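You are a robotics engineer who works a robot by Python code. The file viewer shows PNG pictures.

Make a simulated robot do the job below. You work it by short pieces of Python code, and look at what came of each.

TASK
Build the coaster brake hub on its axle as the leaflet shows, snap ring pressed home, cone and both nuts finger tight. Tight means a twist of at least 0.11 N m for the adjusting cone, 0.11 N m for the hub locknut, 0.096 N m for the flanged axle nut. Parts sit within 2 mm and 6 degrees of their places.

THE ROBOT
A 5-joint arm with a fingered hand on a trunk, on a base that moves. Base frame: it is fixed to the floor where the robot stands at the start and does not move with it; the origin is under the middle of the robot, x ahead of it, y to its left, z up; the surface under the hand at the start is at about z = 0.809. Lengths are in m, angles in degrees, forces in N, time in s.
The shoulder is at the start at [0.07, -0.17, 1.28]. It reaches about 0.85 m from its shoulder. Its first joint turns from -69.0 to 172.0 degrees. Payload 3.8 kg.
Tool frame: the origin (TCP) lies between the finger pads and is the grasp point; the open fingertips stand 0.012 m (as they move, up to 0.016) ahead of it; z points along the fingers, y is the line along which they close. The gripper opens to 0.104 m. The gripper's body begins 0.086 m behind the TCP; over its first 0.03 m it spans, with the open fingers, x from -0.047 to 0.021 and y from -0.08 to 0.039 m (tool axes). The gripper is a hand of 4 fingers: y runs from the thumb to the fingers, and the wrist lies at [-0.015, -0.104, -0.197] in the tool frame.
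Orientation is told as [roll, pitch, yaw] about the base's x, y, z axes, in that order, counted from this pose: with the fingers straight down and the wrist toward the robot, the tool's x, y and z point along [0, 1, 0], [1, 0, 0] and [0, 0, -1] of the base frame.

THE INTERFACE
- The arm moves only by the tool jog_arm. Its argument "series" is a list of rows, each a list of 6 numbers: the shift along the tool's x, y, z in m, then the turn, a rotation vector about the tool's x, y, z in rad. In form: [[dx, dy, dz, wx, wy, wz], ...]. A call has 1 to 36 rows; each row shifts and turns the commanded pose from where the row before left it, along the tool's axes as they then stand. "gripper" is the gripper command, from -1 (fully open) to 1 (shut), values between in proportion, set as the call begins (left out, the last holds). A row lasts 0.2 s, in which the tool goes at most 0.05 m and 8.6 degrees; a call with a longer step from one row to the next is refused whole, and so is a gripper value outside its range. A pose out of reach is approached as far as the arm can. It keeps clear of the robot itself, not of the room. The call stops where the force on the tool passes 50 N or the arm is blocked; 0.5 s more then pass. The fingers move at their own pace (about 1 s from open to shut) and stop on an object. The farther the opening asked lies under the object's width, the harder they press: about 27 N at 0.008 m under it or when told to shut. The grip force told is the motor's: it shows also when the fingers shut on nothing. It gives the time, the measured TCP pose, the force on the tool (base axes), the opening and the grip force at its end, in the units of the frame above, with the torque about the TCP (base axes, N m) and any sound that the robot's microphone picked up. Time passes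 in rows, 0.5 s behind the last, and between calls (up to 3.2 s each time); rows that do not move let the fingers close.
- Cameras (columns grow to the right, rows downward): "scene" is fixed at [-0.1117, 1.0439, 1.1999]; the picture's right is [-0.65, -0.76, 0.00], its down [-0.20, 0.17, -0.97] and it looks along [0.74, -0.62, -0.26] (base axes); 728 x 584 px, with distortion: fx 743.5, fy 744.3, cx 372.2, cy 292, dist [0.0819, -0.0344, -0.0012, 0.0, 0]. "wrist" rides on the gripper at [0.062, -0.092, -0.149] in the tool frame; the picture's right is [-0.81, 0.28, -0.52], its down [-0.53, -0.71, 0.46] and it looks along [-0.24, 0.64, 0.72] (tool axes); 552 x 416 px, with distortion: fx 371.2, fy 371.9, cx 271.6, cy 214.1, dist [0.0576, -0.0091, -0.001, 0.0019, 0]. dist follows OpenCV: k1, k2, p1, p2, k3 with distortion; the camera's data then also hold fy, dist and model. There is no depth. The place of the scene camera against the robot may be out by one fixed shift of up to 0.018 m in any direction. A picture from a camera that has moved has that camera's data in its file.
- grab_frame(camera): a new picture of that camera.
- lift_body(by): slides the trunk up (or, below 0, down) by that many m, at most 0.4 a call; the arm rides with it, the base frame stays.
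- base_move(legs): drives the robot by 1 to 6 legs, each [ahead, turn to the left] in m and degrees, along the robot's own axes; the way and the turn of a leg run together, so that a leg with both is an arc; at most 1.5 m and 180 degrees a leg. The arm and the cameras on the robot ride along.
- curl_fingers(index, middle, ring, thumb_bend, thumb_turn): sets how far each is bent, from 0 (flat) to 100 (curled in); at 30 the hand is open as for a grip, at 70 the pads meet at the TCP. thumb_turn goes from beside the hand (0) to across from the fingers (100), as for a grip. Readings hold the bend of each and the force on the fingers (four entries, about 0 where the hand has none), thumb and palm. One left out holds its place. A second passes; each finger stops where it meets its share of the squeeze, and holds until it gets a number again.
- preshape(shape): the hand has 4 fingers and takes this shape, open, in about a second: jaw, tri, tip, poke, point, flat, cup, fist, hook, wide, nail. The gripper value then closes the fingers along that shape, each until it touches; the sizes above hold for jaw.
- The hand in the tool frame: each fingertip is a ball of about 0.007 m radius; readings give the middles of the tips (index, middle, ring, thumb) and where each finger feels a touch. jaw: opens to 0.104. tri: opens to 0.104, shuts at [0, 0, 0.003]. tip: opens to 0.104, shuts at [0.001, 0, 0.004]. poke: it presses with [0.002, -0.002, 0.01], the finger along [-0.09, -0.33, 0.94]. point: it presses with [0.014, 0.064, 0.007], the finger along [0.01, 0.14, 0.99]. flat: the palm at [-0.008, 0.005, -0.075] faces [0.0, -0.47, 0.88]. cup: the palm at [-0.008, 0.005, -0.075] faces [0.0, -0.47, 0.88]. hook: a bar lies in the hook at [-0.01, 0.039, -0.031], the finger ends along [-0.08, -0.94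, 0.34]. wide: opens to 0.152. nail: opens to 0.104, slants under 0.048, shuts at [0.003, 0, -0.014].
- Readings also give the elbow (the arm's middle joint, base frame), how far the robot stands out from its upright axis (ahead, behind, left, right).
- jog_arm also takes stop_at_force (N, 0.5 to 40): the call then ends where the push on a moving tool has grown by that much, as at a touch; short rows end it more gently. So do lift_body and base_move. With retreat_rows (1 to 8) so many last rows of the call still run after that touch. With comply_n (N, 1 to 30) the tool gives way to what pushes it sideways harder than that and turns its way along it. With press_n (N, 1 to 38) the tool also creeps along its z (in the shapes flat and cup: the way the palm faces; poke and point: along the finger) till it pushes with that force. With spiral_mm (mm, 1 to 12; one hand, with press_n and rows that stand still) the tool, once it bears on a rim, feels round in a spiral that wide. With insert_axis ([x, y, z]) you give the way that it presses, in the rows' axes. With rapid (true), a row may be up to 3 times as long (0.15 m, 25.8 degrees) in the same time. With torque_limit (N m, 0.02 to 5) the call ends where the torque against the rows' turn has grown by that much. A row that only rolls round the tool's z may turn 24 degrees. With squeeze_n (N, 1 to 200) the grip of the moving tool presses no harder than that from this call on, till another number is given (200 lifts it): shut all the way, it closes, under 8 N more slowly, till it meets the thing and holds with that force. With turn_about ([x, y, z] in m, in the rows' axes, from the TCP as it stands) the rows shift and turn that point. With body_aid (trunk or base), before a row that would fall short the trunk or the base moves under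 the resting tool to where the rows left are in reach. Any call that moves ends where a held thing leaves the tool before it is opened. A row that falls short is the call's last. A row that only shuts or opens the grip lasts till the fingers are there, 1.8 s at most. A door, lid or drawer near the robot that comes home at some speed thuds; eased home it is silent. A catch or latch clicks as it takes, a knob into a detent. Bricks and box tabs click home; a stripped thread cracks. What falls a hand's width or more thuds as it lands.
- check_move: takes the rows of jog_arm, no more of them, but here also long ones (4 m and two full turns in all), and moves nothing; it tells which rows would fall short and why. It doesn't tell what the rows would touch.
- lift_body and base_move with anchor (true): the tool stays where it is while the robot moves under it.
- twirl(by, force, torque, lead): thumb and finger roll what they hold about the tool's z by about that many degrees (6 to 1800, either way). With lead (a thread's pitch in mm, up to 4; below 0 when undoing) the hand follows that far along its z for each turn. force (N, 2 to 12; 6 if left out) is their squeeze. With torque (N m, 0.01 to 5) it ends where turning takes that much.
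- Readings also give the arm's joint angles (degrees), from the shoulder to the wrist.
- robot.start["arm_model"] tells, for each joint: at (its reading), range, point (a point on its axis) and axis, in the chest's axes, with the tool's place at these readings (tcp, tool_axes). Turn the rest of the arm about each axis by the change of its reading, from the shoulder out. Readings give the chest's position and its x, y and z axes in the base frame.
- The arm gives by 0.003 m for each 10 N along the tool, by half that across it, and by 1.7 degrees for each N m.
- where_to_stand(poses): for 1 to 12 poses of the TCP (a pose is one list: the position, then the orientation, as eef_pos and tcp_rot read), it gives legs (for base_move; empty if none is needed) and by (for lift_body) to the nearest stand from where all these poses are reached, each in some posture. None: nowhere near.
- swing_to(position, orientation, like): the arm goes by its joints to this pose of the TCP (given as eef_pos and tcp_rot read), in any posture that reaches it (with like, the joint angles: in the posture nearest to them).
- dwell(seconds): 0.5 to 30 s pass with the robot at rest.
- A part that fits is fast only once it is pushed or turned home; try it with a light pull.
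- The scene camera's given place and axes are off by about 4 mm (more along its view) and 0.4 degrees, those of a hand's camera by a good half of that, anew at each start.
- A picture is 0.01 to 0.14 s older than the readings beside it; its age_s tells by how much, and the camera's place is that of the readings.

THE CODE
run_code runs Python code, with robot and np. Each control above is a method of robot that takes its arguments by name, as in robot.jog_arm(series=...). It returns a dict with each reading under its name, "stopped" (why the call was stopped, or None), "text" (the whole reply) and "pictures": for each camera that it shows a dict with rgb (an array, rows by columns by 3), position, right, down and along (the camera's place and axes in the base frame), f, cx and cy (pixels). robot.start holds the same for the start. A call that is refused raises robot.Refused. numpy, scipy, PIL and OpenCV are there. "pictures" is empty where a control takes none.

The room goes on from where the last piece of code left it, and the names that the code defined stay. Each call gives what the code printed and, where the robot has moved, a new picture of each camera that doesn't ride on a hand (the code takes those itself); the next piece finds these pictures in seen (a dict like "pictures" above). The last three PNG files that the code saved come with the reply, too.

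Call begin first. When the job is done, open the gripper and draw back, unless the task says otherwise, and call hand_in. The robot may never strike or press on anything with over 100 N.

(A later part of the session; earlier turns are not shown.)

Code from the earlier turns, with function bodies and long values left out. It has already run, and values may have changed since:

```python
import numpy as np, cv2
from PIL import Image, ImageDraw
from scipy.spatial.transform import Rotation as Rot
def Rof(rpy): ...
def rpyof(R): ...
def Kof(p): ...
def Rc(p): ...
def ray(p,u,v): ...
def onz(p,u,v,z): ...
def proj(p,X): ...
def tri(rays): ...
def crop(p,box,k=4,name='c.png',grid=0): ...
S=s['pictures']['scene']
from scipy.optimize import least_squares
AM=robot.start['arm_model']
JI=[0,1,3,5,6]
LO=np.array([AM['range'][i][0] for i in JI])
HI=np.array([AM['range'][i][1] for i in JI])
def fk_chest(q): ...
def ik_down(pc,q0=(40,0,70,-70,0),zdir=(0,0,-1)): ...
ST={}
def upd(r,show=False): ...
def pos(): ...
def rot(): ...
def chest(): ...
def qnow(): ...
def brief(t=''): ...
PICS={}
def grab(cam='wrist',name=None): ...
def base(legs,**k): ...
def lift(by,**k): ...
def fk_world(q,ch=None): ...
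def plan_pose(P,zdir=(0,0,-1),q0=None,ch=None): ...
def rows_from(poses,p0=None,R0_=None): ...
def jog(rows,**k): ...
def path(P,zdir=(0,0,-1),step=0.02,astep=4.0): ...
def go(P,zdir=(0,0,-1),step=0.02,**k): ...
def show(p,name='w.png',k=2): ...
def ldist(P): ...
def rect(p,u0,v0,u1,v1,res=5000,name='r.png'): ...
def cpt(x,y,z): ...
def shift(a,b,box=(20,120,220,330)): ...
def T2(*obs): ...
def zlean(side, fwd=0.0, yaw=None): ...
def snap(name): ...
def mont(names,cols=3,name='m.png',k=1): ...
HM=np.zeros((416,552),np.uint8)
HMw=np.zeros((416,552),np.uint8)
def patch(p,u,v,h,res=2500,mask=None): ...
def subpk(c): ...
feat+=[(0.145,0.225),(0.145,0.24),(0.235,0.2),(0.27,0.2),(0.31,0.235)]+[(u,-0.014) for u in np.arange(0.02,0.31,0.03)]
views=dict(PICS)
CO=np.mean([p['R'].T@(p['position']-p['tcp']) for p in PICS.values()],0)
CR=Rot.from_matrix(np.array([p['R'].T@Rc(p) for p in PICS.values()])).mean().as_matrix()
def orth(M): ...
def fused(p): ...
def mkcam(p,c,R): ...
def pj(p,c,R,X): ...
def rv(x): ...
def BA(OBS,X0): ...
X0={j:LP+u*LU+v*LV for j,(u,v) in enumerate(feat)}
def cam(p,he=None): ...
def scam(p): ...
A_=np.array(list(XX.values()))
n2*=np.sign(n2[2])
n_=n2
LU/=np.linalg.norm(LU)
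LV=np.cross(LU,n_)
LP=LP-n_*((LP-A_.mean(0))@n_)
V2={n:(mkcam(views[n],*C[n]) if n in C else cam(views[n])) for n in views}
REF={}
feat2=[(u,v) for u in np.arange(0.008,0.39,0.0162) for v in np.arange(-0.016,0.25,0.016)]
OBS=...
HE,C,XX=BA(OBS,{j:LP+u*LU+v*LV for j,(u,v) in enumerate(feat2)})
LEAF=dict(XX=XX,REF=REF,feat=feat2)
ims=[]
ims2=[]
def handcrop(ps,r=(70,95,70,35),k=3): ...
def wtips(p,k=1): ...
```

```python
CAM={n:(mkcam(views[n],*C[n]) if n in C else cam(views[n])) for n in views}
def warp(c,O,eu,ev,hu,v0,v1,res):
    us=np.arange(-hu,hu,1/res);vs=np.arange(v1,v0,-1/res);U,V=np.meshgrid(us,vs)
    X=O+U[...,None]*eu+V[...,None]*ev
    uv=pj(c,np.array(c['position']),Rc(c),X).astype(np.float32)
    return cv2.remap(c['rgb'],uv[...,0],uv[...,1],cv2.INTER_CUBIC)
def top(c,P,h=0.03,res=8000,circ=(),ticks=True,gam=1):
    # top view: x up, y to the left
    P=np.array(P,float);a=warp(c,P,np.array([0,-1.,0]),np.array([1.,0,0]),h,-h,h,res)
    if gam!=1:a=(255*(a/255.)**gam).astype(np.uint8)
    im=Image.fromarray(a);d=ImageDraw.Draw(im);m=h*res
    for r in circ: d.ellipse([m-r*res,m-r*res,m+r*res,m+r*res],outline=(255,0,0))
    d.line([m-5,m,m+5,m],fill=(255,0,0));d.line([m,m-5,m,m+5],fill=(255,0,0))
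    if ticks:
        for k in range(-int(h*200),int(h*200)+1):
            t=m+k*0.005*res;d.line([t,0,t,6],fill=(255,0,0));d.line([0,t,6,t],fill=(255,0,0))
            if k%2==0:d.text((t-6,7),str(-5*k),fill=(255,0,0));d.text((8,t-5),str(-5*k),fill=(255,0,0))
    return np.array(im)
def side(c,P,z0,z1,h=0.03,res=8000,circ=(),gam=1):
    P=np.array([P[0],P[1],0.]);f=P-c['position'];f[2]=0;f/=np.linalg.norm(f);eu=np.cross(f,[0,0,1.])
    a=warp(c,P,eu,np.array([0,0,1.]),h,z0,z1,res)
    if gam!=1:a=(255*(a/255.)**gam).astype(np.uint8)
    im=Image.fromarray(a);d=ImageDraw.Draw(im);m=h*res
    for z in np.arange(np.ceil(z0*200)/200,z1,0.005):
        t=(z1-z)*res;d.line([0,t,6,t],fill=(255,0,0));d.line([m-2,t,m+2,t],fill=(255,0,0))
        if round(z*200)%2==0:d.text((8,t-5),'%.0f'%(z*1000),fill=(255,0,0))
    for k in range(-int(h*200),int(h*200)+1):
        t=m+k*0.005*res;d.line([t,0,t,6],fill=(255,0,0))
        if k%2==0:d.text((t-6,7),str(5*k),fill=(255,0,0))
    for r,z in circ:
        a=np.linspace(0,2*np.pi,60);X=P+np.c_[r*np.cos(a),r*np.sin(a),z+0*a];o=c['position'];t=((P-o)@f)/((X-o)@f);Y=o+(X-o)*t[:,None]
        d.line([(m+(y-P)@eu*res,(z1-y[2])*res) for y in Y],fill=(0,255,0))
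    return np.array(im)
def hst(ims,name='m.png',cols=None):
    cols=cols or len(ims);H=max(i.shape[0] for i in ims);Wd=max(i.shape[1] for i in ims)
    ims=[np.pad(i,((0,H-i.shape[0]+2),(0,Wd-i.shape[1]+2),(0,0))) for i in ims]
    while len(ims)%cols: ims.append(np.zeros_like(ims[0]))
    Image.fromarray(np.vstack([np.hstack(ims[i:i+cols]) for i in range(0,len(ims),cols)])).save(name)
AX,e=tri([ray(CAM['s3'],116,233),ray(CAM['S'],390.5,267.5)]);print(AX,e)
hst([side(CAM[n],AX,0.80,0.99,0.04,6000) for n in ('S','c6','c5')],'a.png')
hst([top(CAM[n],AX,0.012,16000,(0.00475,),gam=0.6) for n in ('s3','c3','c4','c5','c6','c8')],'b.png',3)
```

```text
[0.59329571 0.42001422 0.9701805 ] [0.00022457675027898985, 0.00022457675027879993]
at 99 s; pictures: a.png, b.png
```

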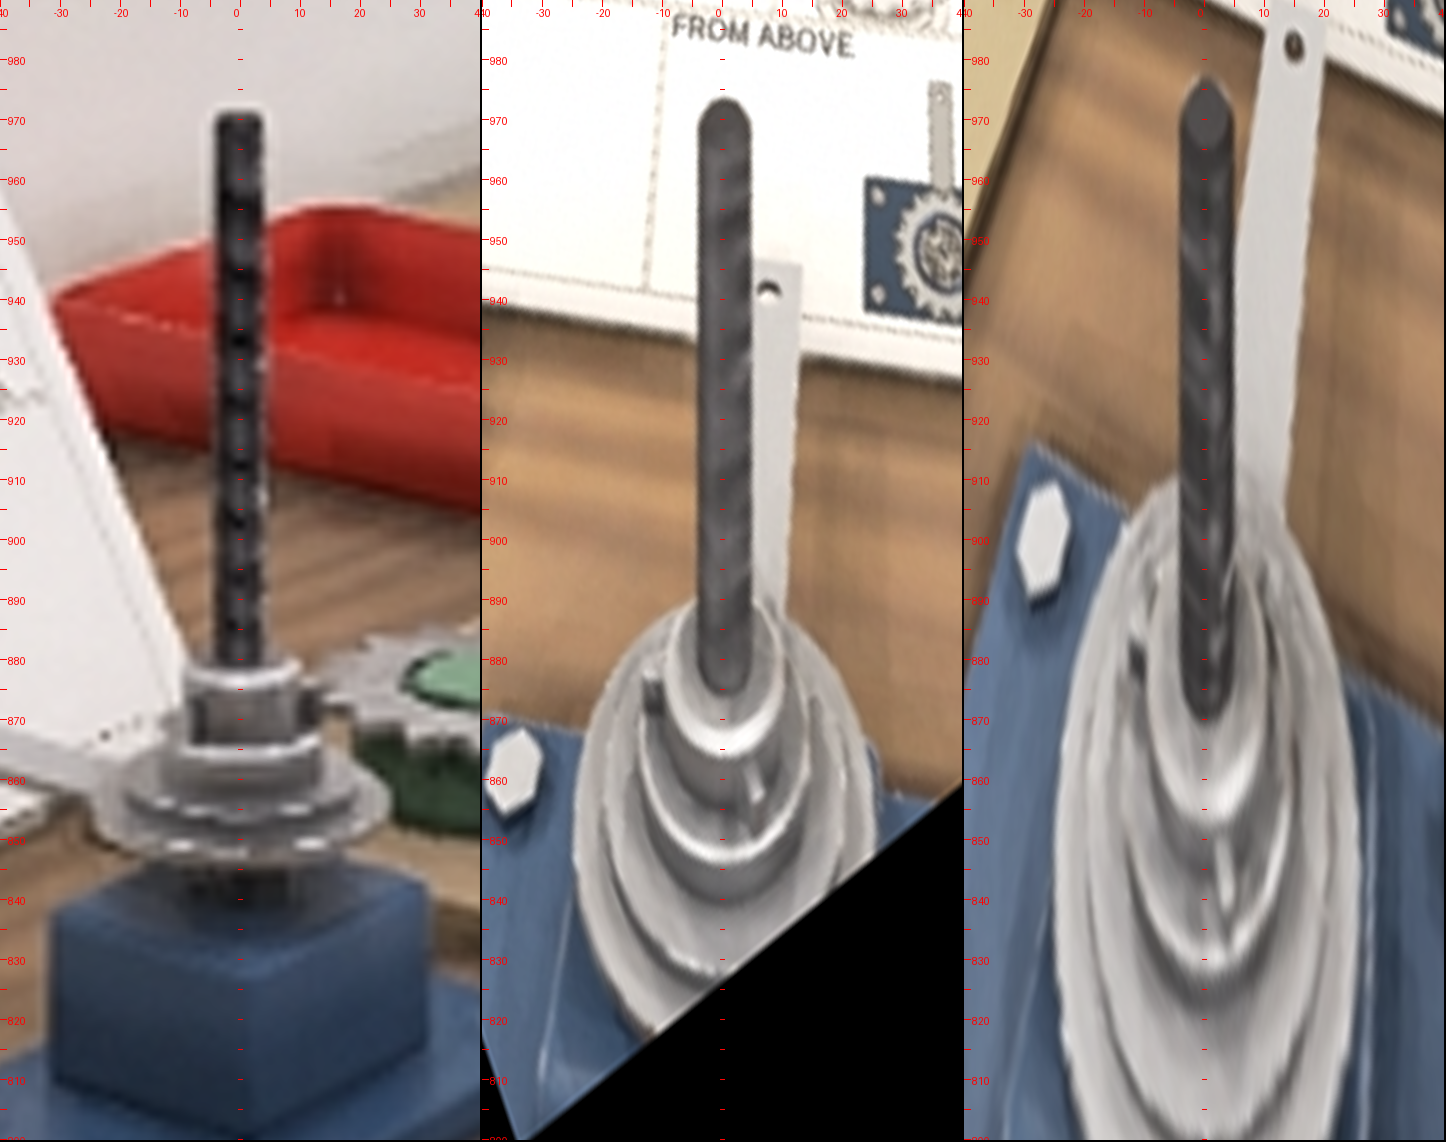

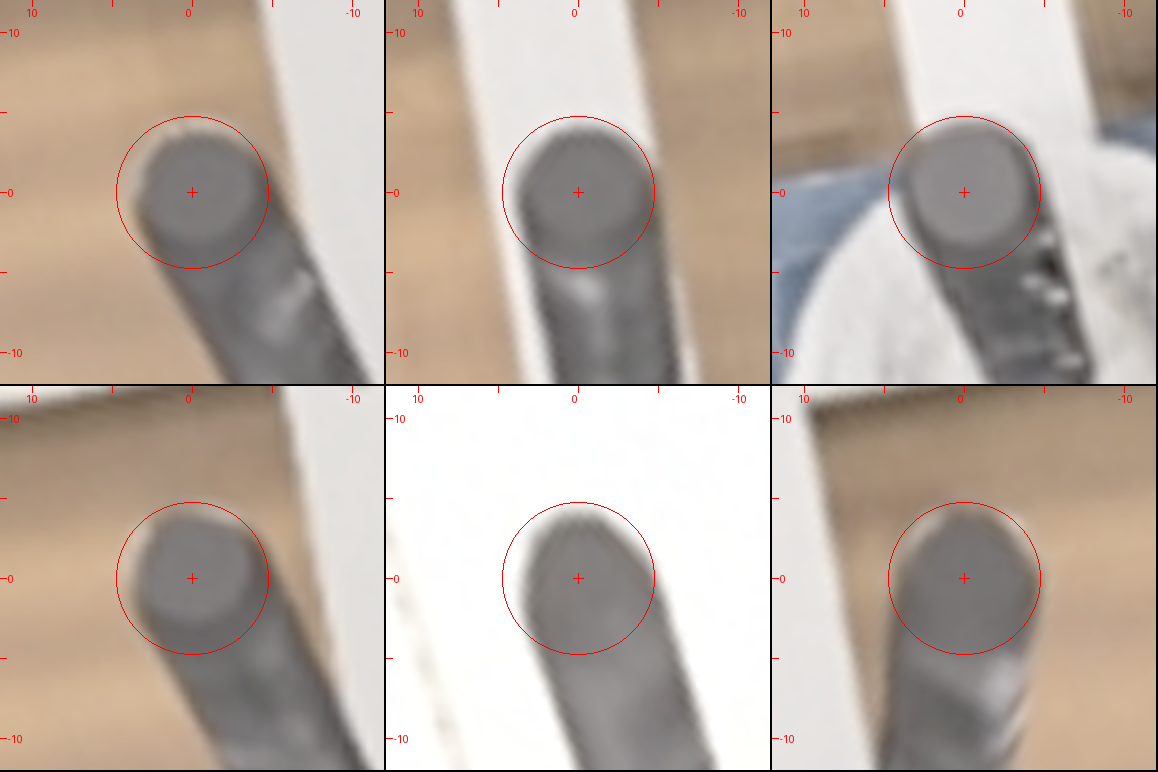

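```python
AX=np.array([0.5935,0.4196,0.9705])
hst([top(CAM[n],[*AX[:2],0.875],0.028,9000,(0.0095,0.0135),gam=1.8) for n in ('s3','c3','c4','c5','c7','c8')],'a.png',3)
def tri_px(*obs,k=2):
    X,e=tri([ray(CAM[n],(u-0.5*(k-1))/k,(v-0.5*(k-1))/k) if n!='S' else ray(CAM['S'],u,v) for n,u,v in obs]);return X.round(4),np.round(np.array(e)*1000,1)
print('cage1',tri_px(('s1',50,184),('s2',406,299),('S',92,472)))
print('cage2',tri_px(('s1',284,516),('s2',587,698),('S',254.5,404)))
print('spacer',tri_px(('s1',128,298),('s2',457,422),('S',153.5,449)))
print('driver',tri_px(('s1',216,376),('S',206,399)))
print('spring',tri_px(('s1',226,701),('S',327,408)))
print('clutch',tri_px(('s2',251,338),('S',150,495)))
print('washer',tri_px(('s2',305,447),('S',189,485.5)))
print('shoeA',tri_px(('s2',349,541),('S',235,446)))
print('shoeB',tri_px(('s2',442,667),('s1',113,504),('S',264,424)))
print('shoeC',tri_px(('s1',142,807),('S',363,403)))
```

```text
cage1 (array([0.5733, 0.827 , 0.8284]), array([0.1, 0.7, 0.6]))
cage2 (array([0.6113, 0.6206, 0.8286]), array([0.5, 1. , 0.5]))
spacer (array([0.5864, 0.7584, 0.8246]), array([0.7, 0.8, 0.2]))
driver (array([0.5981, 0.6887, 0.8577]), array([0.7, 0.7]))
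spring (array([0.5582, 0.5512, 0.8216]), array([0.2, 0.2]))
clutch (array([0.4961, 0.8009, 0.8267]), array([1., 1.]))
washer (array([0.5152, 0.7542, 0.8115]), array([0.2, 0.2]))
shoeA (array([0.5166, 0.7008, 0.8364]), array([0.3, 0.3]))
shoeB (array([0.544 , 0.6476, 0.8349]), array([1.1, 1. , 0.8]))
shoeC (array([0.5162, 0.5285, 0.8359]), array([0.8, 0.8]))
at 99 s; pictures: a.png
```

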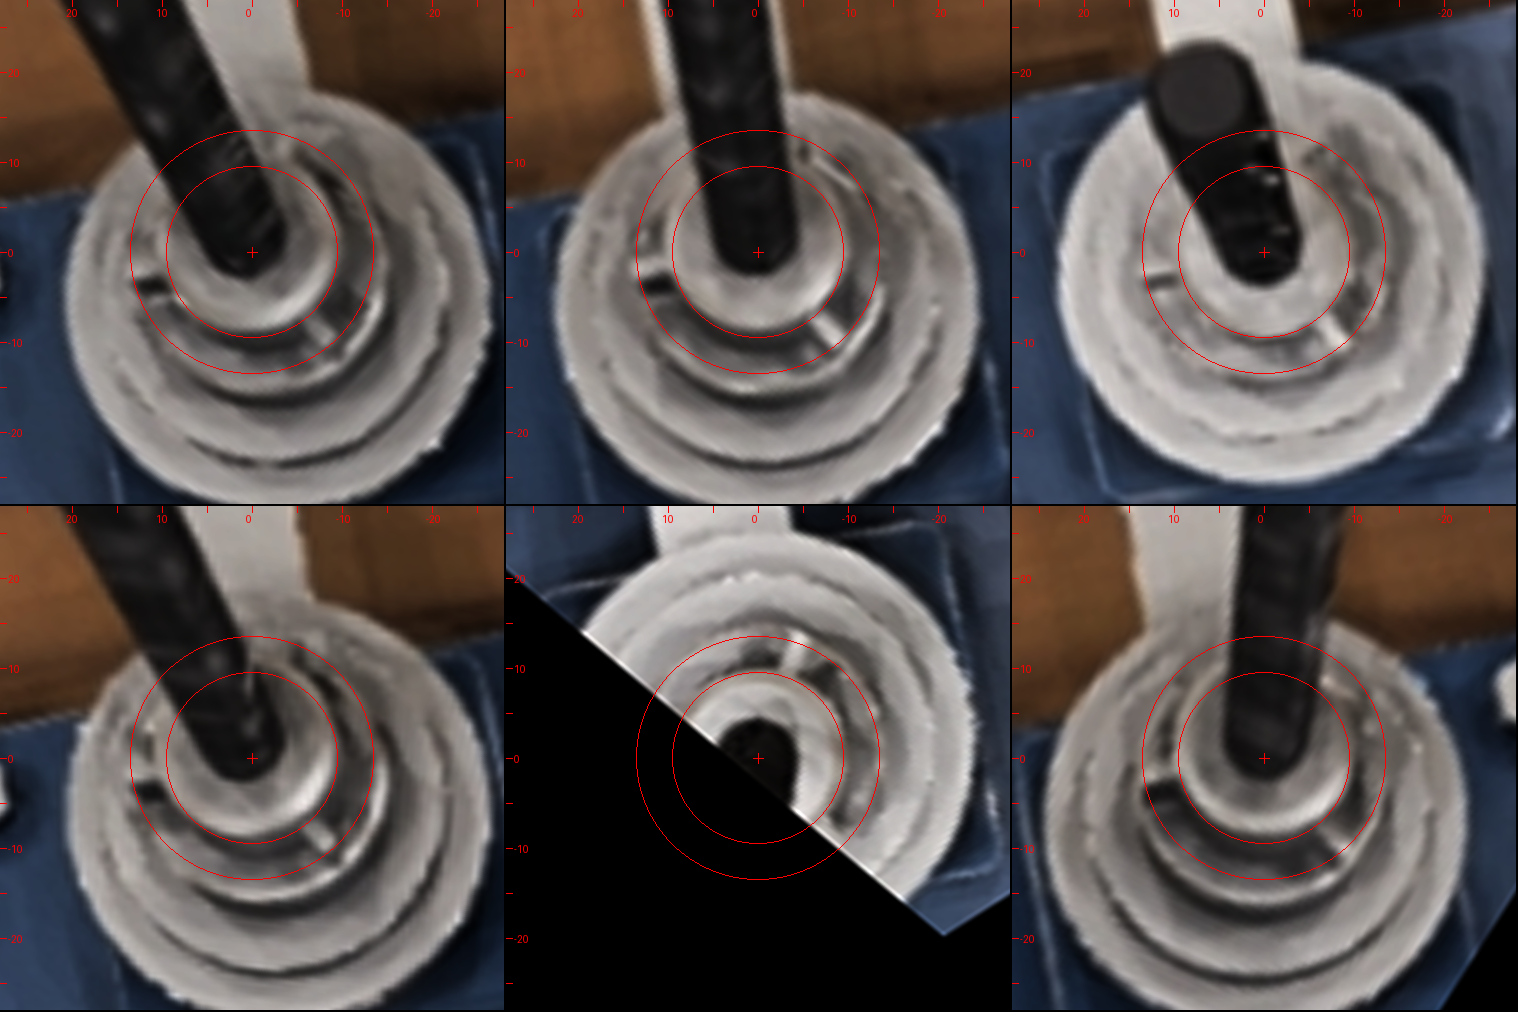

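```python
def look(name):
    p=snap(name);CAM[name]=cam(p);return CAM[name]
upd(robot.preshape(shape='tip'));jog([[0]*6],gripper=0.7)
go(cpt(0.62,-0.157,0.96));look('d0');brief()
go(cpt(0.62,-0.157,0.89));look('d1');brief()
go(cpt(0.66,-0.14,0.89));look('d2');brief()
go(cpt(0.55,-0.17,0.885));look('d3');brief()
go(cpt(0.55,-0.157,0.93));base([[0,-10]]);go(cpt(0.56,-0.157,0.89));look('d4');brief()
go(cpt(0.51,-0.19,0.89));look('d5');brief()
mont(['d%d'%i for i in range(6)])
```

```text
t 103.8 p [0.5235, 0.7496, 0.9628] rpy [0.2, 0.0, 56.6] F [-0.1, 0.0, 0.1] T [-0.03, 0.03, 0.03] op 0.0159 g 0.0 q [27.1, 0.3, 91.4, -81.6, 0.7] base [0.0543, 0.3145, 57.1] cz 1.3379
 t 105.0 p [0.5226, 0.751, 0.8923] rpy [-0.1, 0.0, 56.8] F [-0.6, -0.4, 0.3] T [0.01, -0.03, -0.04] op 0.0159 g 0.0 q [23.6, 0.3, 82.2, -69.0, 0.3] base [0.0543, 0.3145, 57.1] cz 1.3379
 t 106.2 p [0.5326, 0.7932, 0.8875] rpy [0.0, 0.0, 59.0] F [-0.8, 0.9, -0.5] T [-0.02, 0.01, 0.0] op 0.0159 g 0.1 q [31.6, -1.2, 68.6, -63.3, -1.7] base [0.0543, 0.3145, 57.1] cz 1.3379
 t 107.9 p [0.496, 0.6845, 0.8826] rpy [-0.3, -0.1, 54.7] F [0.0, -0.1, 0.0] T [0.0, 0.0, 0.0] op 0.0159 g 0.0 q [11.5, 1.8, 98.3, -72.8, 2.5] base [0.0543, 0.3145, 57.1] cz 1.3391
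 t 112.0 p [0.5538, 0.6171, 0.8906] rpy [-0.1, 0.2, 46.6] F [-0.7, 0.6, -0.7] T [0.01, -0.01, -0.02] op 0.0159 g 0.1 q [13.8, 0.5, 96.8, -73.8, 0.7] base [0.0544, 0.314, 47.2] cz 1.3389
 t 113.1 p [0.5416, 0.5583, 0.8888] rpy [0.0, 0.0, 40.3] F [-0.7, -0.3, -0.4] T [0.01, -0.02, 0.02] op 0.0159 g 0.1 q [5.1, 4.8, 107.5, -75.9, 8.0] base [0.0544, 0.314, 47.2] cz 1.3389
at 113 s; pictures: scene, m.png
```

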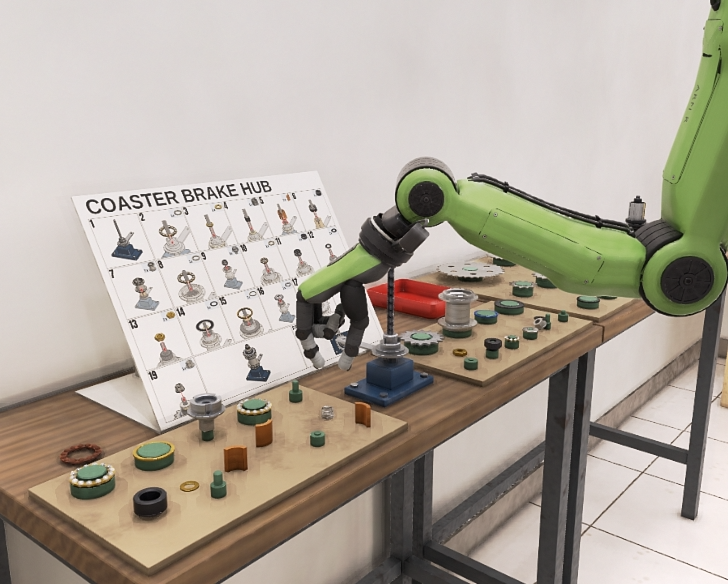

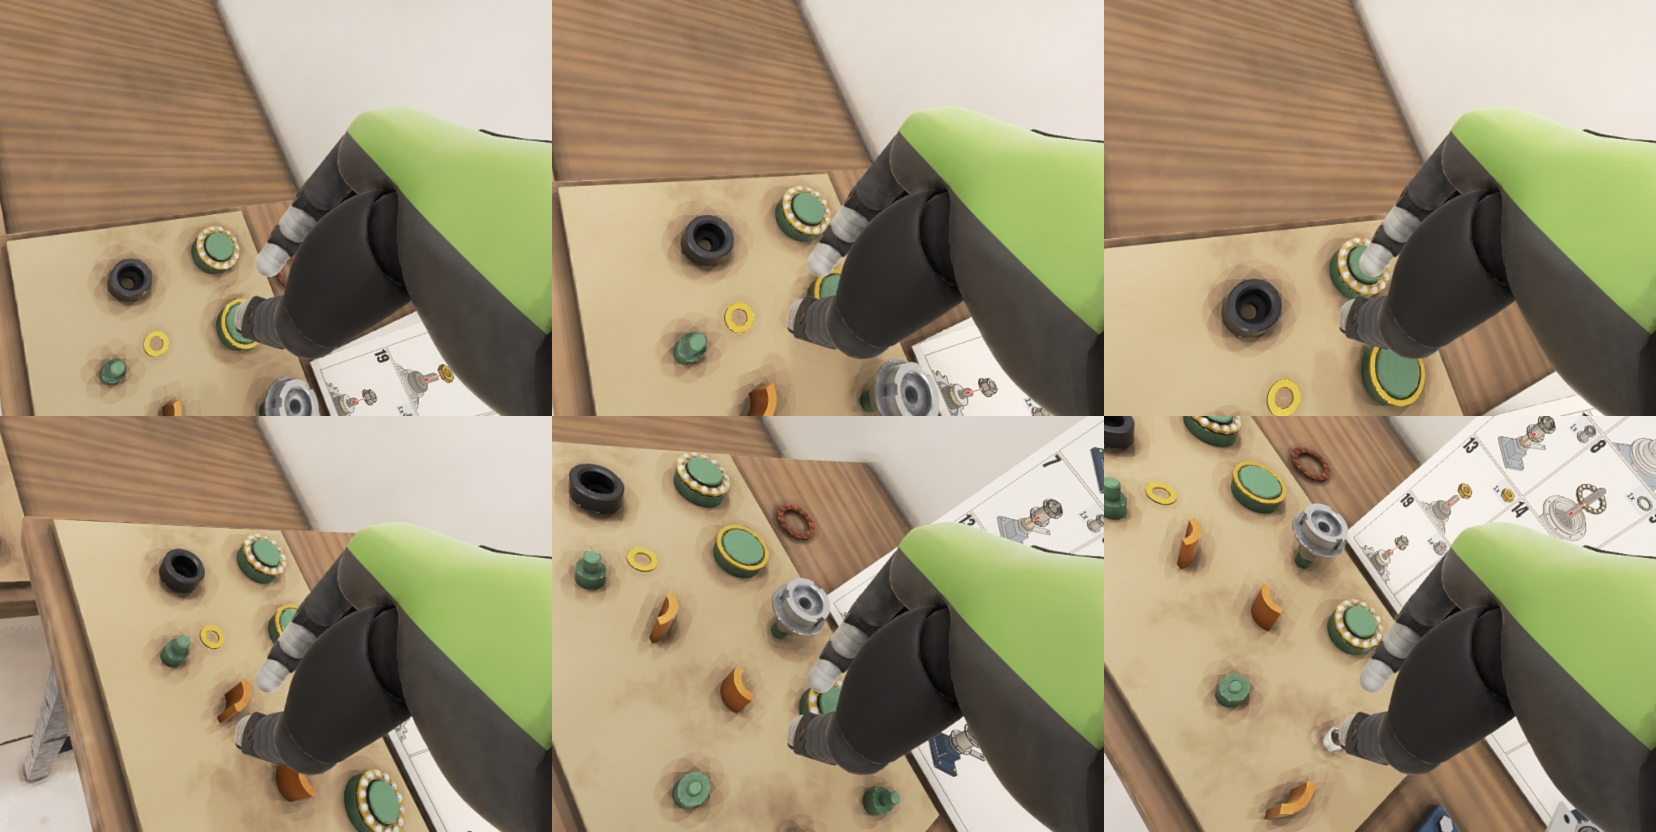

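```python
P_={'cage1':[0.5733,0.827,0.8284],'cage2':[0.6113,0.6206,0.8286],'spacer':[0.5864,0.7584,0.8246],'driver':[0.5981,0.6887,0.8577],'spring':[0.5582,0.5512,0.8216],'clutch':[0.4961,0.8009,0.8267],'washer':[0.5152,0.7542,0.8115],'shoeA':[0.5166,0.7008,0.8364],'shoeB':[0.544,0.6476,0.8349],'shoeC':[0.5162,0.5285,0.8359]}
hst([side(CAM['S'],P_[n],0.80,0.87,0.025,7000) for n in ('cage2','spacer','driver','spring','clutch','shoeA','shoeB','shoeC')],'a.png',4)
hst([top(CAM[v],P_[n],0.025,7000) for n,vs in (('cage2',('s1','s2','d3','d5')),('washer',('d0','d1','d2','d4')),('clutch',('d0','d1','d2','d4'))) for v in vs],'b.png',4)
hst([top(CAM[v],P_[n],0.025,7000) for n,vs in (('shoeA',('s2','d3','d4','d5')),('shoeB',('s1','s2','d4','d5')),('shoeC',('s1','c8','d5')),('spring',('s1',))) for v in vs],'c.png',4)
```

```text
at 113 s; pictures: a.png, b.png, c.png
```

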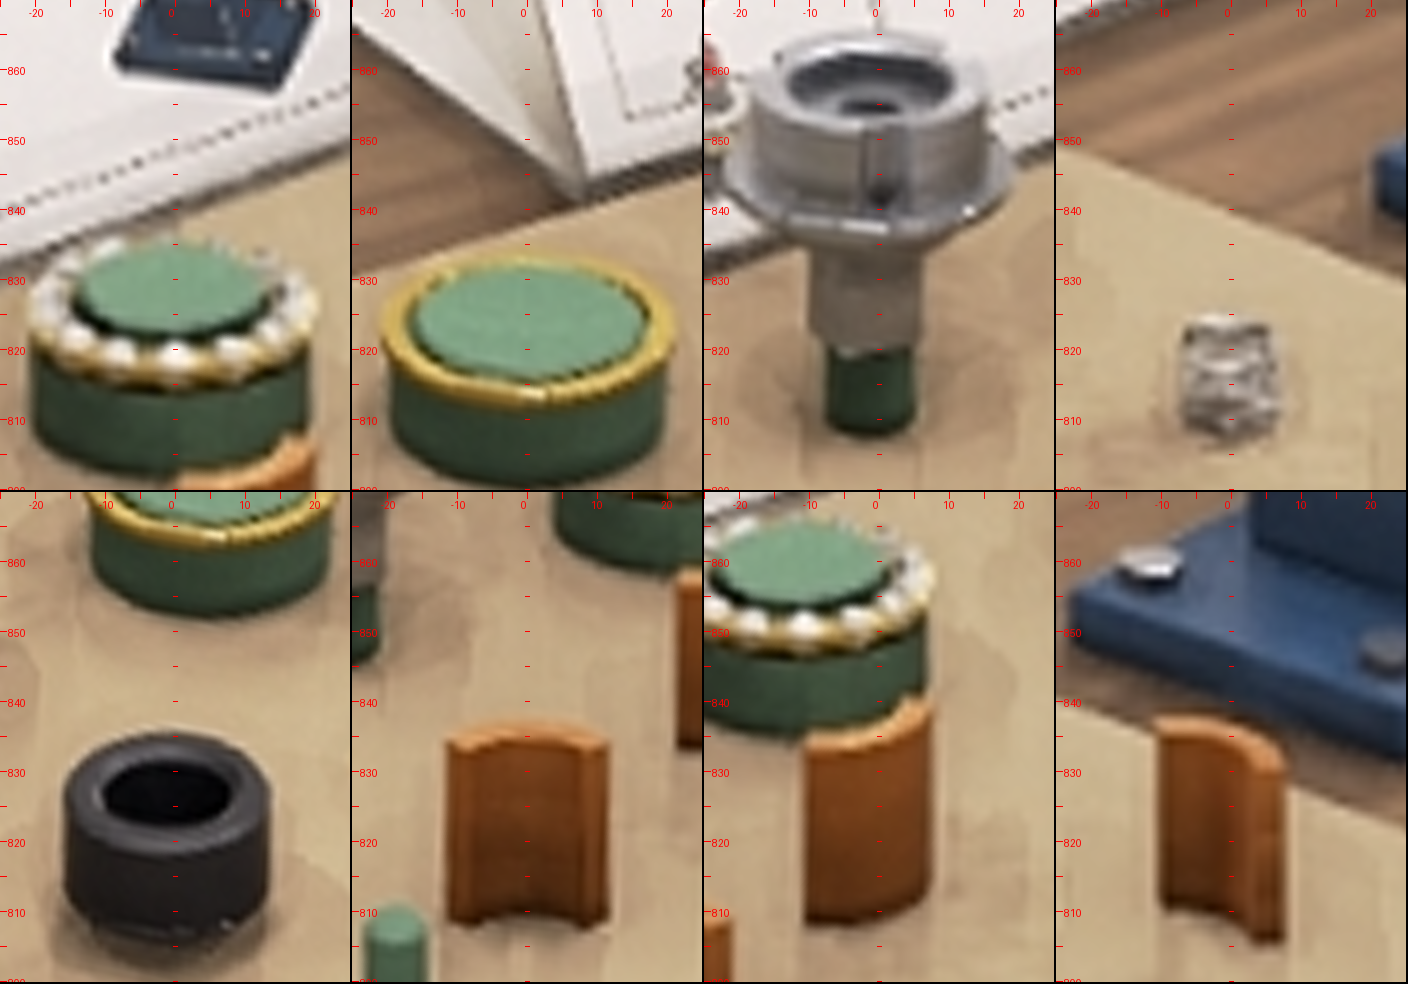

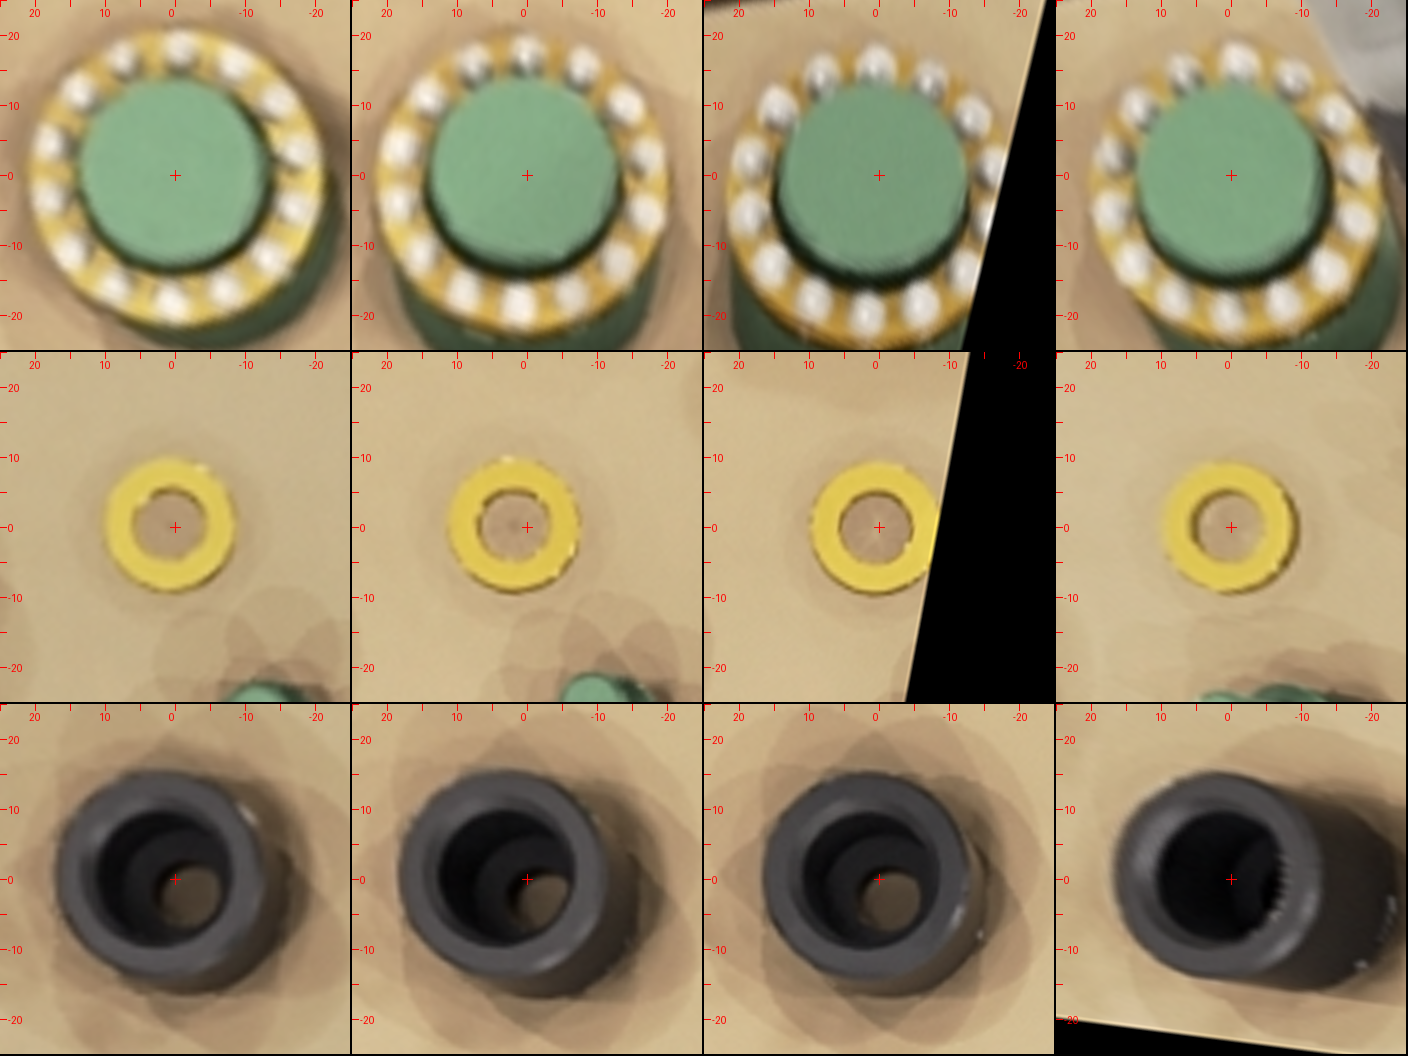

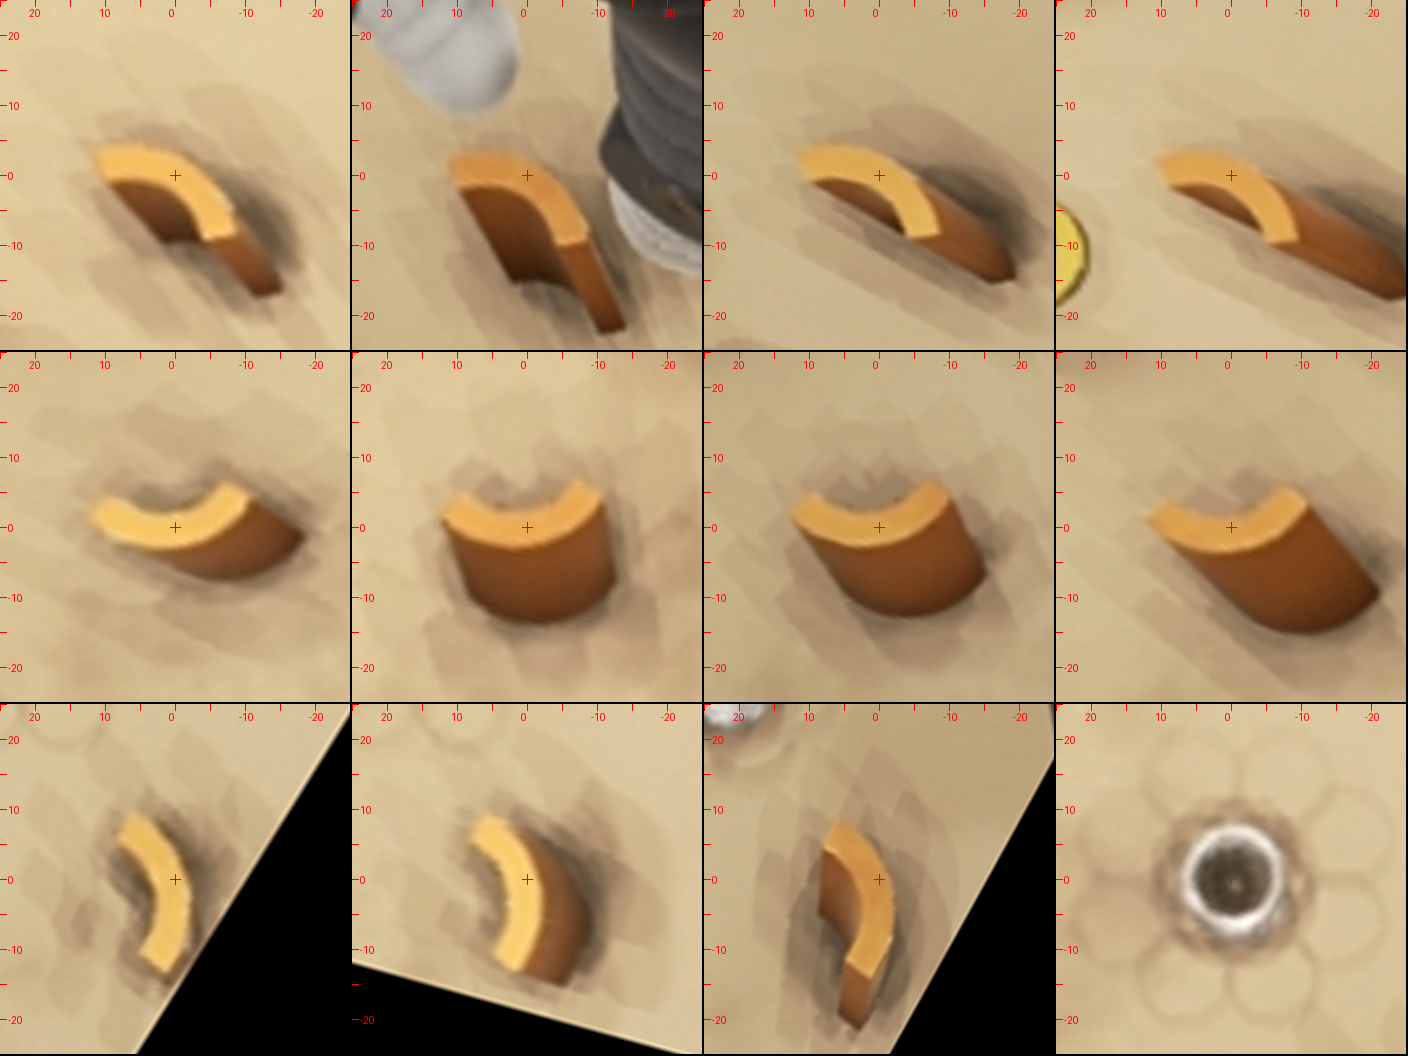

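```python
lib5=r'''
np.set_printoptions(suppress=True,precision=4,linewidth=170)
EZ=np.array([0,0,1.])
def upof(roll=0,pitch=0): return Rof([roll,pitch,0]).T@EZ
_AX=[np.array(AM['axis'][i],float)/np.linalg.norm(AM['axis'][i]) for i in JI];_PT=[np.array(AM['point'][i],float) for i in JI];_AT=[AM['at'][i] for i in JI]
def _rod(a,t):
    K=np.array([[0,-a[2],a[1]],[a[2],0,-a[0]],[-a[1],a[0],0]]);return np.eye(3)+np.sin(t)*K+(1-np.cos(t))*K@K
_R00=orth(np.array(AM['tool_axes'],float).T)
def fk_all(q):
    R=np.eye(3);t=np.zeros(3);pts=[]
    for k in range(5):
        pts.append(R@_PT[k]+t);Q=_rod(_AX[k],np.radians(q[k]-_AT[k]));t=t+R@(_PT[k]-Q@_PT[k]);R=R@Q
    return R@np.array(AM['tcp'])+t,R@_R00,pts
def fk_chest(q): return fk_all(q)[:2]
def ik(P,up,off=(0,0,0),q0=None,ch=None):
    c,A=ch or chest();pc=A.T@(np.array(P,float)-c);off=np.array(off,float);ez=A.T@EZ
    def f(q):
        p,R=fk_chest(q);return np.r_[(p+R@off-pc)*10,R@up-ez]
    s=least_squares(f,np.clip(qnow() if q0 is None else q0,LO+1.01,HI-1.01),bounds=(LO+1,HI-1),x_scale=57,xtol=1e-6,ftol=1e-9)
    return s.x,np.linalg.norm(s.fun),A@fk_chest(s.x)[1]
def chat(h=None,xy=None,z=None):
    c,A=chest();c=c.copy()
    if h is not None: A=_rod(EZ,np.radians(h))
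    if xy is not None:c[:2]=xy
    if z is not None:c[2]=z
    return c,A
def heading():
    A=chest()[1];return np.degrees(np.arctan2(A[1,0],A[0,0]))
def segd(a,b,c,d):
    t=np.linspace(0,1,15)[:,None];P=a+(b-a)*t;e=d-c;s=np.clip((P-c)@e/(e@e),0,1)[:,None];return np.linalg.norm(P-c-s*e,axis=1).min()
def clear(q,ch=None):
    c,A=ch or chest();p,R,pts=fk_all(q);W=lambda x:c+A@x;Tl=lambda x:W(p+R@np.array(x))
    caps={'upper':(W(pts[1]),W(pts[2]),0.055),'fore':(W(pts[2]),W(pts[3]),0.055),'wrist':(W(pts[3]),Tl([-0.015,-0.05,-0.128]),0.042),'cam':(Tl([0.062,-0.092,-0.149]),Tl([0.03,-0.08,-0.155]),0.025)}
    out={}
    for n,(a,b,r) in caps.items():
        out[n+'-axle']=segd(a,b,np.r_[AX[:2],0.85],AX)-r-0.005
        P=a+(b-a)*np.linspace(0,1,8)[:,None];aa=P[:,0]*0.9854+P[:,1]*0.1702
        out[n+'-table']=np.min(np.hypot(np.maximum(0.54-aa,0),np.maximum(P[:,2]-0.88,0)))-r
        out[n+'-leaf']=np.min((P-LP)@n_)-r
    k=min(out,key=out.get);return round(out[k],3),k
def yawof(R): return np.degrees(np.arctan2(R[1,1],R[0,1]))
def scan(P,up,off=(0,0,0),hs=None,xy=None,z=None,q0=(20,0,100,-80,0)):
    out=[]
    for h in hs:
        ch=chat(h,xy,z);q,e,R=ik(P,up,off,q0,ch)
        if e<2e-3: out.append((h,round(yawof(R),1),q.round(0).tolist(),clear(q,ch)))
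    return out
def localize(p,mask=None,verbose=False):
    c=cam(p);t0,R0_=c['tcp'],c['R'];X3=[];UV=[]
    for j,(ref,_) in LEAF['REF'].items():
        u,v=LEAF['feat'][j];b=patch(c,u,v,26,mask=HMw if mask is None else mask)
        if b is None: continue
        k=subpk(cv2.matchTemplate(b,ref,cv2.TM_CCOEFF_NORMED))
        if k and k[2]>0.9: X3.append(LEAF['XX'][j]);UV.append(proj(c,LP+(u+k[0]/2500)*LU+(v+k[1]/2500)*LV)[0])
    c['n']=len(X3)
    if len(X3)<4: return c
    X3=np.array(X3);UV=np.array(UV)
    def pose(x):
        t=t0+x[:3];R=rv(x[3:])@R0_;return t,R,t+R@(CO+HE[:3]),R@rv(HE[3:6])@CR
    def f(x):
        e=(pj(c,*pose(x)[2:],X3)-UV).ravel()/0.12
        return np.r_[np.sign(e)*np.sqrt(2*(np.sqrt(1+e*e)-1)),x[:3]/0.0006,x[3:]/0.001]
    s=least_squares(f,np.zeros(6),x_scale=1e-3);t,R,cc,Rcc=pose(s.x)
    q=mkcam(c,cc,Rcc);q.update(tcp=t,R=R,n=len(X3))
    if verbose:print('loc',len(X3),(s.x[:3]*1e3).round(2))
    return q
EST={}
def est(name=None):
    p=snap(name) if name else grab();c=localize(p);c['tips']=np.array(ST['fingertips']);EST.update(t=c['tcp'],R=c['R'],time=ST['time'])
    if name:CAM[name]=c
    return c
def cur():
    if EST.get('time')==ST['time']: return EST['t'],EST['R']
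    return pos(),rot()
def plan(P,up=None,off=(0,0,0),step=0.02,astep=4.0,chk=True):
    t,R=cur();off=np.array(off,float);P=np.array(P,float);p0=t+R@off;u0=R.T@EZ;u1=u0 if up is None else np.array(up)/np.linalg.norm(up)
    qa,ea,Ra=ik(p0,u0,off);q,e,R1=ik(P,u1,off)
    if e>4e-3: raise Exception('unreachable %s %.4f'%(q.round(1),e))
    n=int(max(1,np.ceil(np.linalg.norm(P-p0)/step),np.ceil(np.degrees(Rot.from_matrix(Ra.T@R1).magnitude())/astep)))
    dy=np.radians(((yawof(R)-yawof(Ra))+180)%360-180);Z=_rod(EZ,dy)
    poses=[];q=qa;worst=(9,'')
    for i in range(1,n+1):
        s=i/n;Pi=p0+(P-p0)*s;u=u0+(u1-u0)*s;u/=np.linalg.norm(u)
        q,e,Ri=ik(Pi,u,off,q)
        if e>2e-2: raise Exception('path unreachable %s %.4f'%(q.round(1),e))
        Ri=Z@Ri;poses.append((Pi-Ri@off,Ri));worst=min(worst,clear(q))
    if chk and worst[0]<0.008: raise Exception('clearance %s'%(worst,))
    return rows_from(poses,t,R)
def mv(P,up=None,off=(0,0,0),step=0.02,astep=4.0,chk=True,pad=0,**k):
    rows=plan(P,up,off,step,astep,chk)+[[0]*6]*pad
    for i in range(0,len(rows),36):
        r=jog(rows[i:i+36],**k)
        if r['stopped']: break
    return r
def here(off=(0,0,0)):
    t,R=cur();return t+R@np.array(off,float)
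def rel(d,up=None,off=(0,0,0),**k): return mv(here(off)+np.array(d,float),up,off,**k)
def fine(P,up=None,off=(0,0,0),tol=0.0005,n=4,name=None,**k):
    for i in range(n+1):
        c=est(name);e=np.array(P)-here(off)
        if np.abs(e).max()<tol or i==n: break
        r=mv(here(off)+e*(1.0 if i==0 else 0.8),up,off,step=0.005,pad=1,**k)
        if r['stopped']: c=est(name);break
    print('fine err',((np.array(P)-here(off))*1e3).round(1),'rpy',rpyof(c['R']).round(1),'n',c['n'],'it',i);return c
def turn(h):
    d=h-heading()
    if abs(d)>0.7: base([[0,d]])
def G(w): return float(np.clip(1-2*w/0.104,-1,1))
def grip(w=None,n=2,**k):
    return jog([[0]*6]*n,gripper=1.0 if w is None else G(w),**k)
def hand(): print('op',ST['opening'],'g',ST['grip_force'],'ff',ST['finger forces'],'bend',ST['bend'],'tips',(np.array(ST['fingertips'])*1e3).round(1).tolist(),{k:ST[k] for k in ST if 'touch' in k or 'sound' in k})
def upd(r,show=False):
    for k in [k for k in ST if 'touch' in k or 'sound' in k or 'hear' in k]: del ST[k]
    for k,v in r.items():
        if k!='pictures':
            if k not in KNOWN: print('NEW',k,v) if not('touch' in k or 'mean' in k) else None
            ST[k]=v
    if r.get('stopped'): print('STOPPED:',r['stopped'])
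    if show: print(r['text'])
    return r
'''
KNOWN=set(robot.start.keys())
open('lib5.py','w').write(lib5); exec(lib5)
rel([0,0,0.06],upof())
for roll in (0,30,45,65,-30):
    print('roll',roll)
    for o in scan([*AX[:2],0.89],upof(roll),hs=range(-10,80,10)): print('  ',o)
```

```text
NEW joints allow a turn about the tool's z of [0.0, 0.0]
roll 0
   (10, np.float64(39.9), [15.0, -18.0, 91.0, -74.0, -30.0], (np.float64(0.024), 'wrist-axle'))
   (20, np.float64(32.6), [12.0, -8.0, 99.0, -74.0, -14.0], (np.float64(0.024), 'wrist-axle'))
   (30, np.float64(25.7), [7.0, 3.0, 106.0, -76.0, 5.0], (np.float64(0.024), 'wrist-axle'))
   (40, np.float64(18.2), [1.0, 16.0, 111.0, -78.0, 26.0], (np.float64(0.024), 'wrist-axle'))
   (50, np.float64(8.5), [-7.0, 29.0, 115.0, -82.0, 52.0], (np.float64(0.024), 'wrist-axle'))
   (60, np.float64(-13.4), [-13.0, 38.0, 116.0, -96.0, 85.0], (np.float64(0.024), 'wrist-axle'))
roll 30
   (10, np.float64(-4.8), [6.0, -17.0, 97.0, -59.0, 20.0], (np.float64(0.048), 'wrist-axle'))
   (20, np.float64(-7.2), [3.0, -6.0, 103.0, -60.0, 35.0], (np.float64(0.048), 'wrist-axle'))
   (30, np.float64(-9.1), [-2.0, 6.0, 109.0, -61.0, 52.0], (np.float64(0.048), 'wrist-axle'))
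   (40, np.float64(-10.1), [-10.0, 20.0, 114.0, -60.0, 72.0], (np.float64(0.048), 'wrist-axle'))
   (50, np.float64(-8.6), [-21.0, 37.0, 117.0, -57.0, 95.0], (np.float64(0.048), 'wrist-axle'))
roll 45
   (10, np.float64(-20.5), [-1.0, -18.0, 97.0, -43.0, 37.0], (np.float64(0.048), 'wrist-table'))
   (20, np.float64(-19.1), [-3.0, -6.0, 103.0, -44.0, 51.0], (np.float64(0.048), 'wrist-table'))
   (30, np.float64(-17.0), [-8.0, 7.0, 108.0, -44.0, 67.0], (np.float64(0.048), 'wrist-table'))
   (40, np.float64(-12.6), [-16.0, 23.0, 111.0, -41.0, 86.0], (np.float64(0.048), 'wrist-table'))
   (50, np.float64(0.2), [-29.0, 44.0, 109.0, -27.0, 107.0], (np.float64(0.048), 'wrist-table'))
roll 65
   (10, np.float64(-35.2), [-6.0, -20.0, 90.0, -14.0, 54.0], (np.float64(0.009), 'wrist-table'))
   (20, np.float64(-28.8), [-8.0, -7.0, 96.0, -17.0, 67.0], (np.float64(0.009), 'wrist-table'))
   (30, np.float64(-21.3), [-12.0, 8.0, 99.0, -17.0, 82.0], (np.float64(0.009), 'wrist-table'))
   (40, np.float64(-10.5), [-19.0, 24.0, 100.0, -10.0, 99.0], (np.float64(0.009), 'wrist-table'))
   (50, np.float64(7.6), [-28.0, 43.0, 93.0, 8.0, 114.0], (np.float64(0.009), 'wrist-table'))
   (60, np.float64(28.6), [-34.0, 54.0, 77.0, 35.0, 119.0], (np.float64(0.009), 'wrist-table'))
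roll -30
   (20, np.float64(66.9), [5.0, -13.0, 103.0, -63.0, -61.0], (np.float64(0.034), 'wrist-axle'))
   (30, np.float64(64.3), [1.0, -1.0, 109.0, -64.0, -45.0], (np.float64(0.034), 'wrist-axle'))
   (40, np.float64(62.2), [-5.0, 13.0, 114.0, -64.0, -26.0], (np.float64(0.034), 'wrist-axle'))
   (50, np.float64(61.2), [-14.0, 28.0, 118.0, -63.0, -4.0], (np.float64(0.034), 'wrist-axle'))
   (60, np.float64(68.2), [-31.0, 51.0, 120.0, -54.0, 23.0], (np.float64(0.034), 'wrist-axle'))
at 114 s; pictures: scene
```

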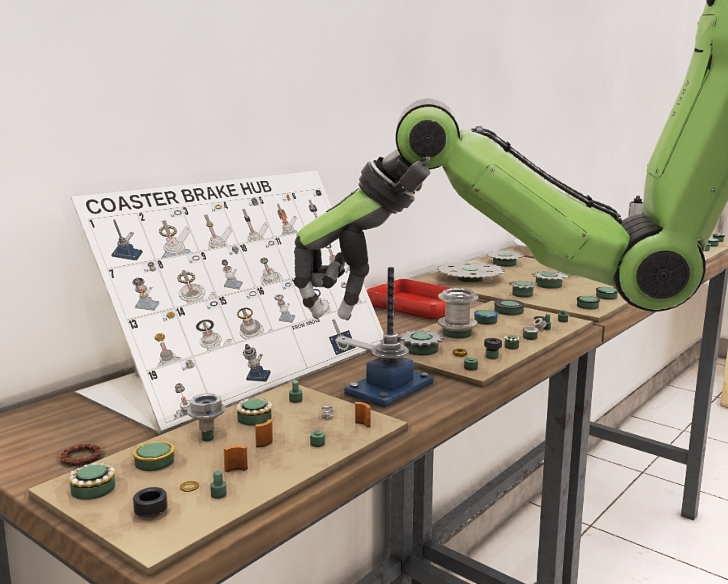

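```python
rel([0,0,0.05]);brief()
ims=[]
grip(None,squeeze_n=5);hand();ims.append(handcrop(scam(grab('scene')),(90,95,60,35)))
r=upd(robot.curl_fingers(middle=0,ring=0));hand();ims.append(handcrop(scam(grab('scene')),(90,95,60,35)))
jog([[0,0,-0.003,0,0,0]]);hand()
r=upd(robot.curl_fingers(index=55,thumb_bend=55));hand();ims.append(handcrop(scam(grab('scene')),(90,95,60,35)))
r=upd(robot.curl_fingers(index=62,thumb_bend=62));hand()
grip(0.045);hand()
hst(ims,'a.png')
```

```text
NEW joints allow a turn about the tool's z of [0.0, 0.0]
 t 115.2 p [0.5417, 0.56, 1.0009] rpy [-0.2, -0.1, 39.3] F [0.7, -0.9, -0.1] T [0.0, 0.01, -0.01] op 0.0159 g 0.1 q [14.3, 5.4, 120.8, -98.4, 8.3] base [0.0544, 0.314, 47.2] cz 1.3388
NEW joints allow a turn about the tool's z of [0.0, 0.0]
op 0.0 g 5.5 ff [0.1, 0.0, 0.1, 0.0, 0.0, 0.1] bend [69.0, 95.0, 97.0, 70.0, 100.0] tips [[1.5, 3.0, 4.2], [-8.3, -2.5, -51.1], [-25.3, -7.4, -58.2], [-0.5, -6.8, 2.9]] {}
op 0.0 g 0.0 ff [0.0, 0.0, 0.0, 0.0, 0.0, 0.0] bend [68.0, 92.0, 93.0, 70.0, 100.0] tips [[2.1, 4.7, 3.9], [-8.5, -3.2, -44.5], [-27.5, -6.8, -53.5], [-0.8, -4.3, 2.7]] {}
NEW joints allow a turn about the tool's z of [0.0, 0.0]
op 0.0 g 0.0 ff [0.0, 0.1, 0.1, 0.1, 0.0, 0.0] bend [68.0, 89.0, 91.0, 70.0, 100.0] tips [[2.1, 4.7, 3.9], [-8.4, -0.8, -40.5], [-27.2, -7.8, -48.1], [-0.8, -4.3, 2.7]] {}
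op 0.0048 g 0.0 ff [0.0, 0.0, 0.1, 0.0, 0.1, 0.1] bend [66.0, 84.0, 86.0, 68.0, 100.0] tips [[5.3, 10.0, 5.9], [-9.2, 2.7, -33.3], [-26.8, -2.7, -40.0], [1.3, -8.9, 2.9]] {}
op 0.0206 g 0.2 ff [0.0, 0.1, 0.1, 0.1, 0.0, 0.0] bend [61.0, 78.0, 82.0, 62.0, 100.0] tips [[6.0, 17.0, 4.7], [-11.2, 10.0, -25.2], [-26.1, 0.5, -32.8], [-0.9, -17.8, 2.8]] {}
NEW joints allow a turn about the tool's z of [0.0, 0.0]
op 0.045 g 0.1 ff [0.0, 0.1, 0.0, 0.0, 0.0, 0.0] bend [52.0, 93.0, 95.0, 52.0, 100.0] tips [[0.2, 30.1, 3.7], [-8.4, -3.0, -47.0], [-24.6, -7.3, -55.1], [-0.3, -30.1, 3.3]] {}
at 122 s; pictures: scene, a.png
```

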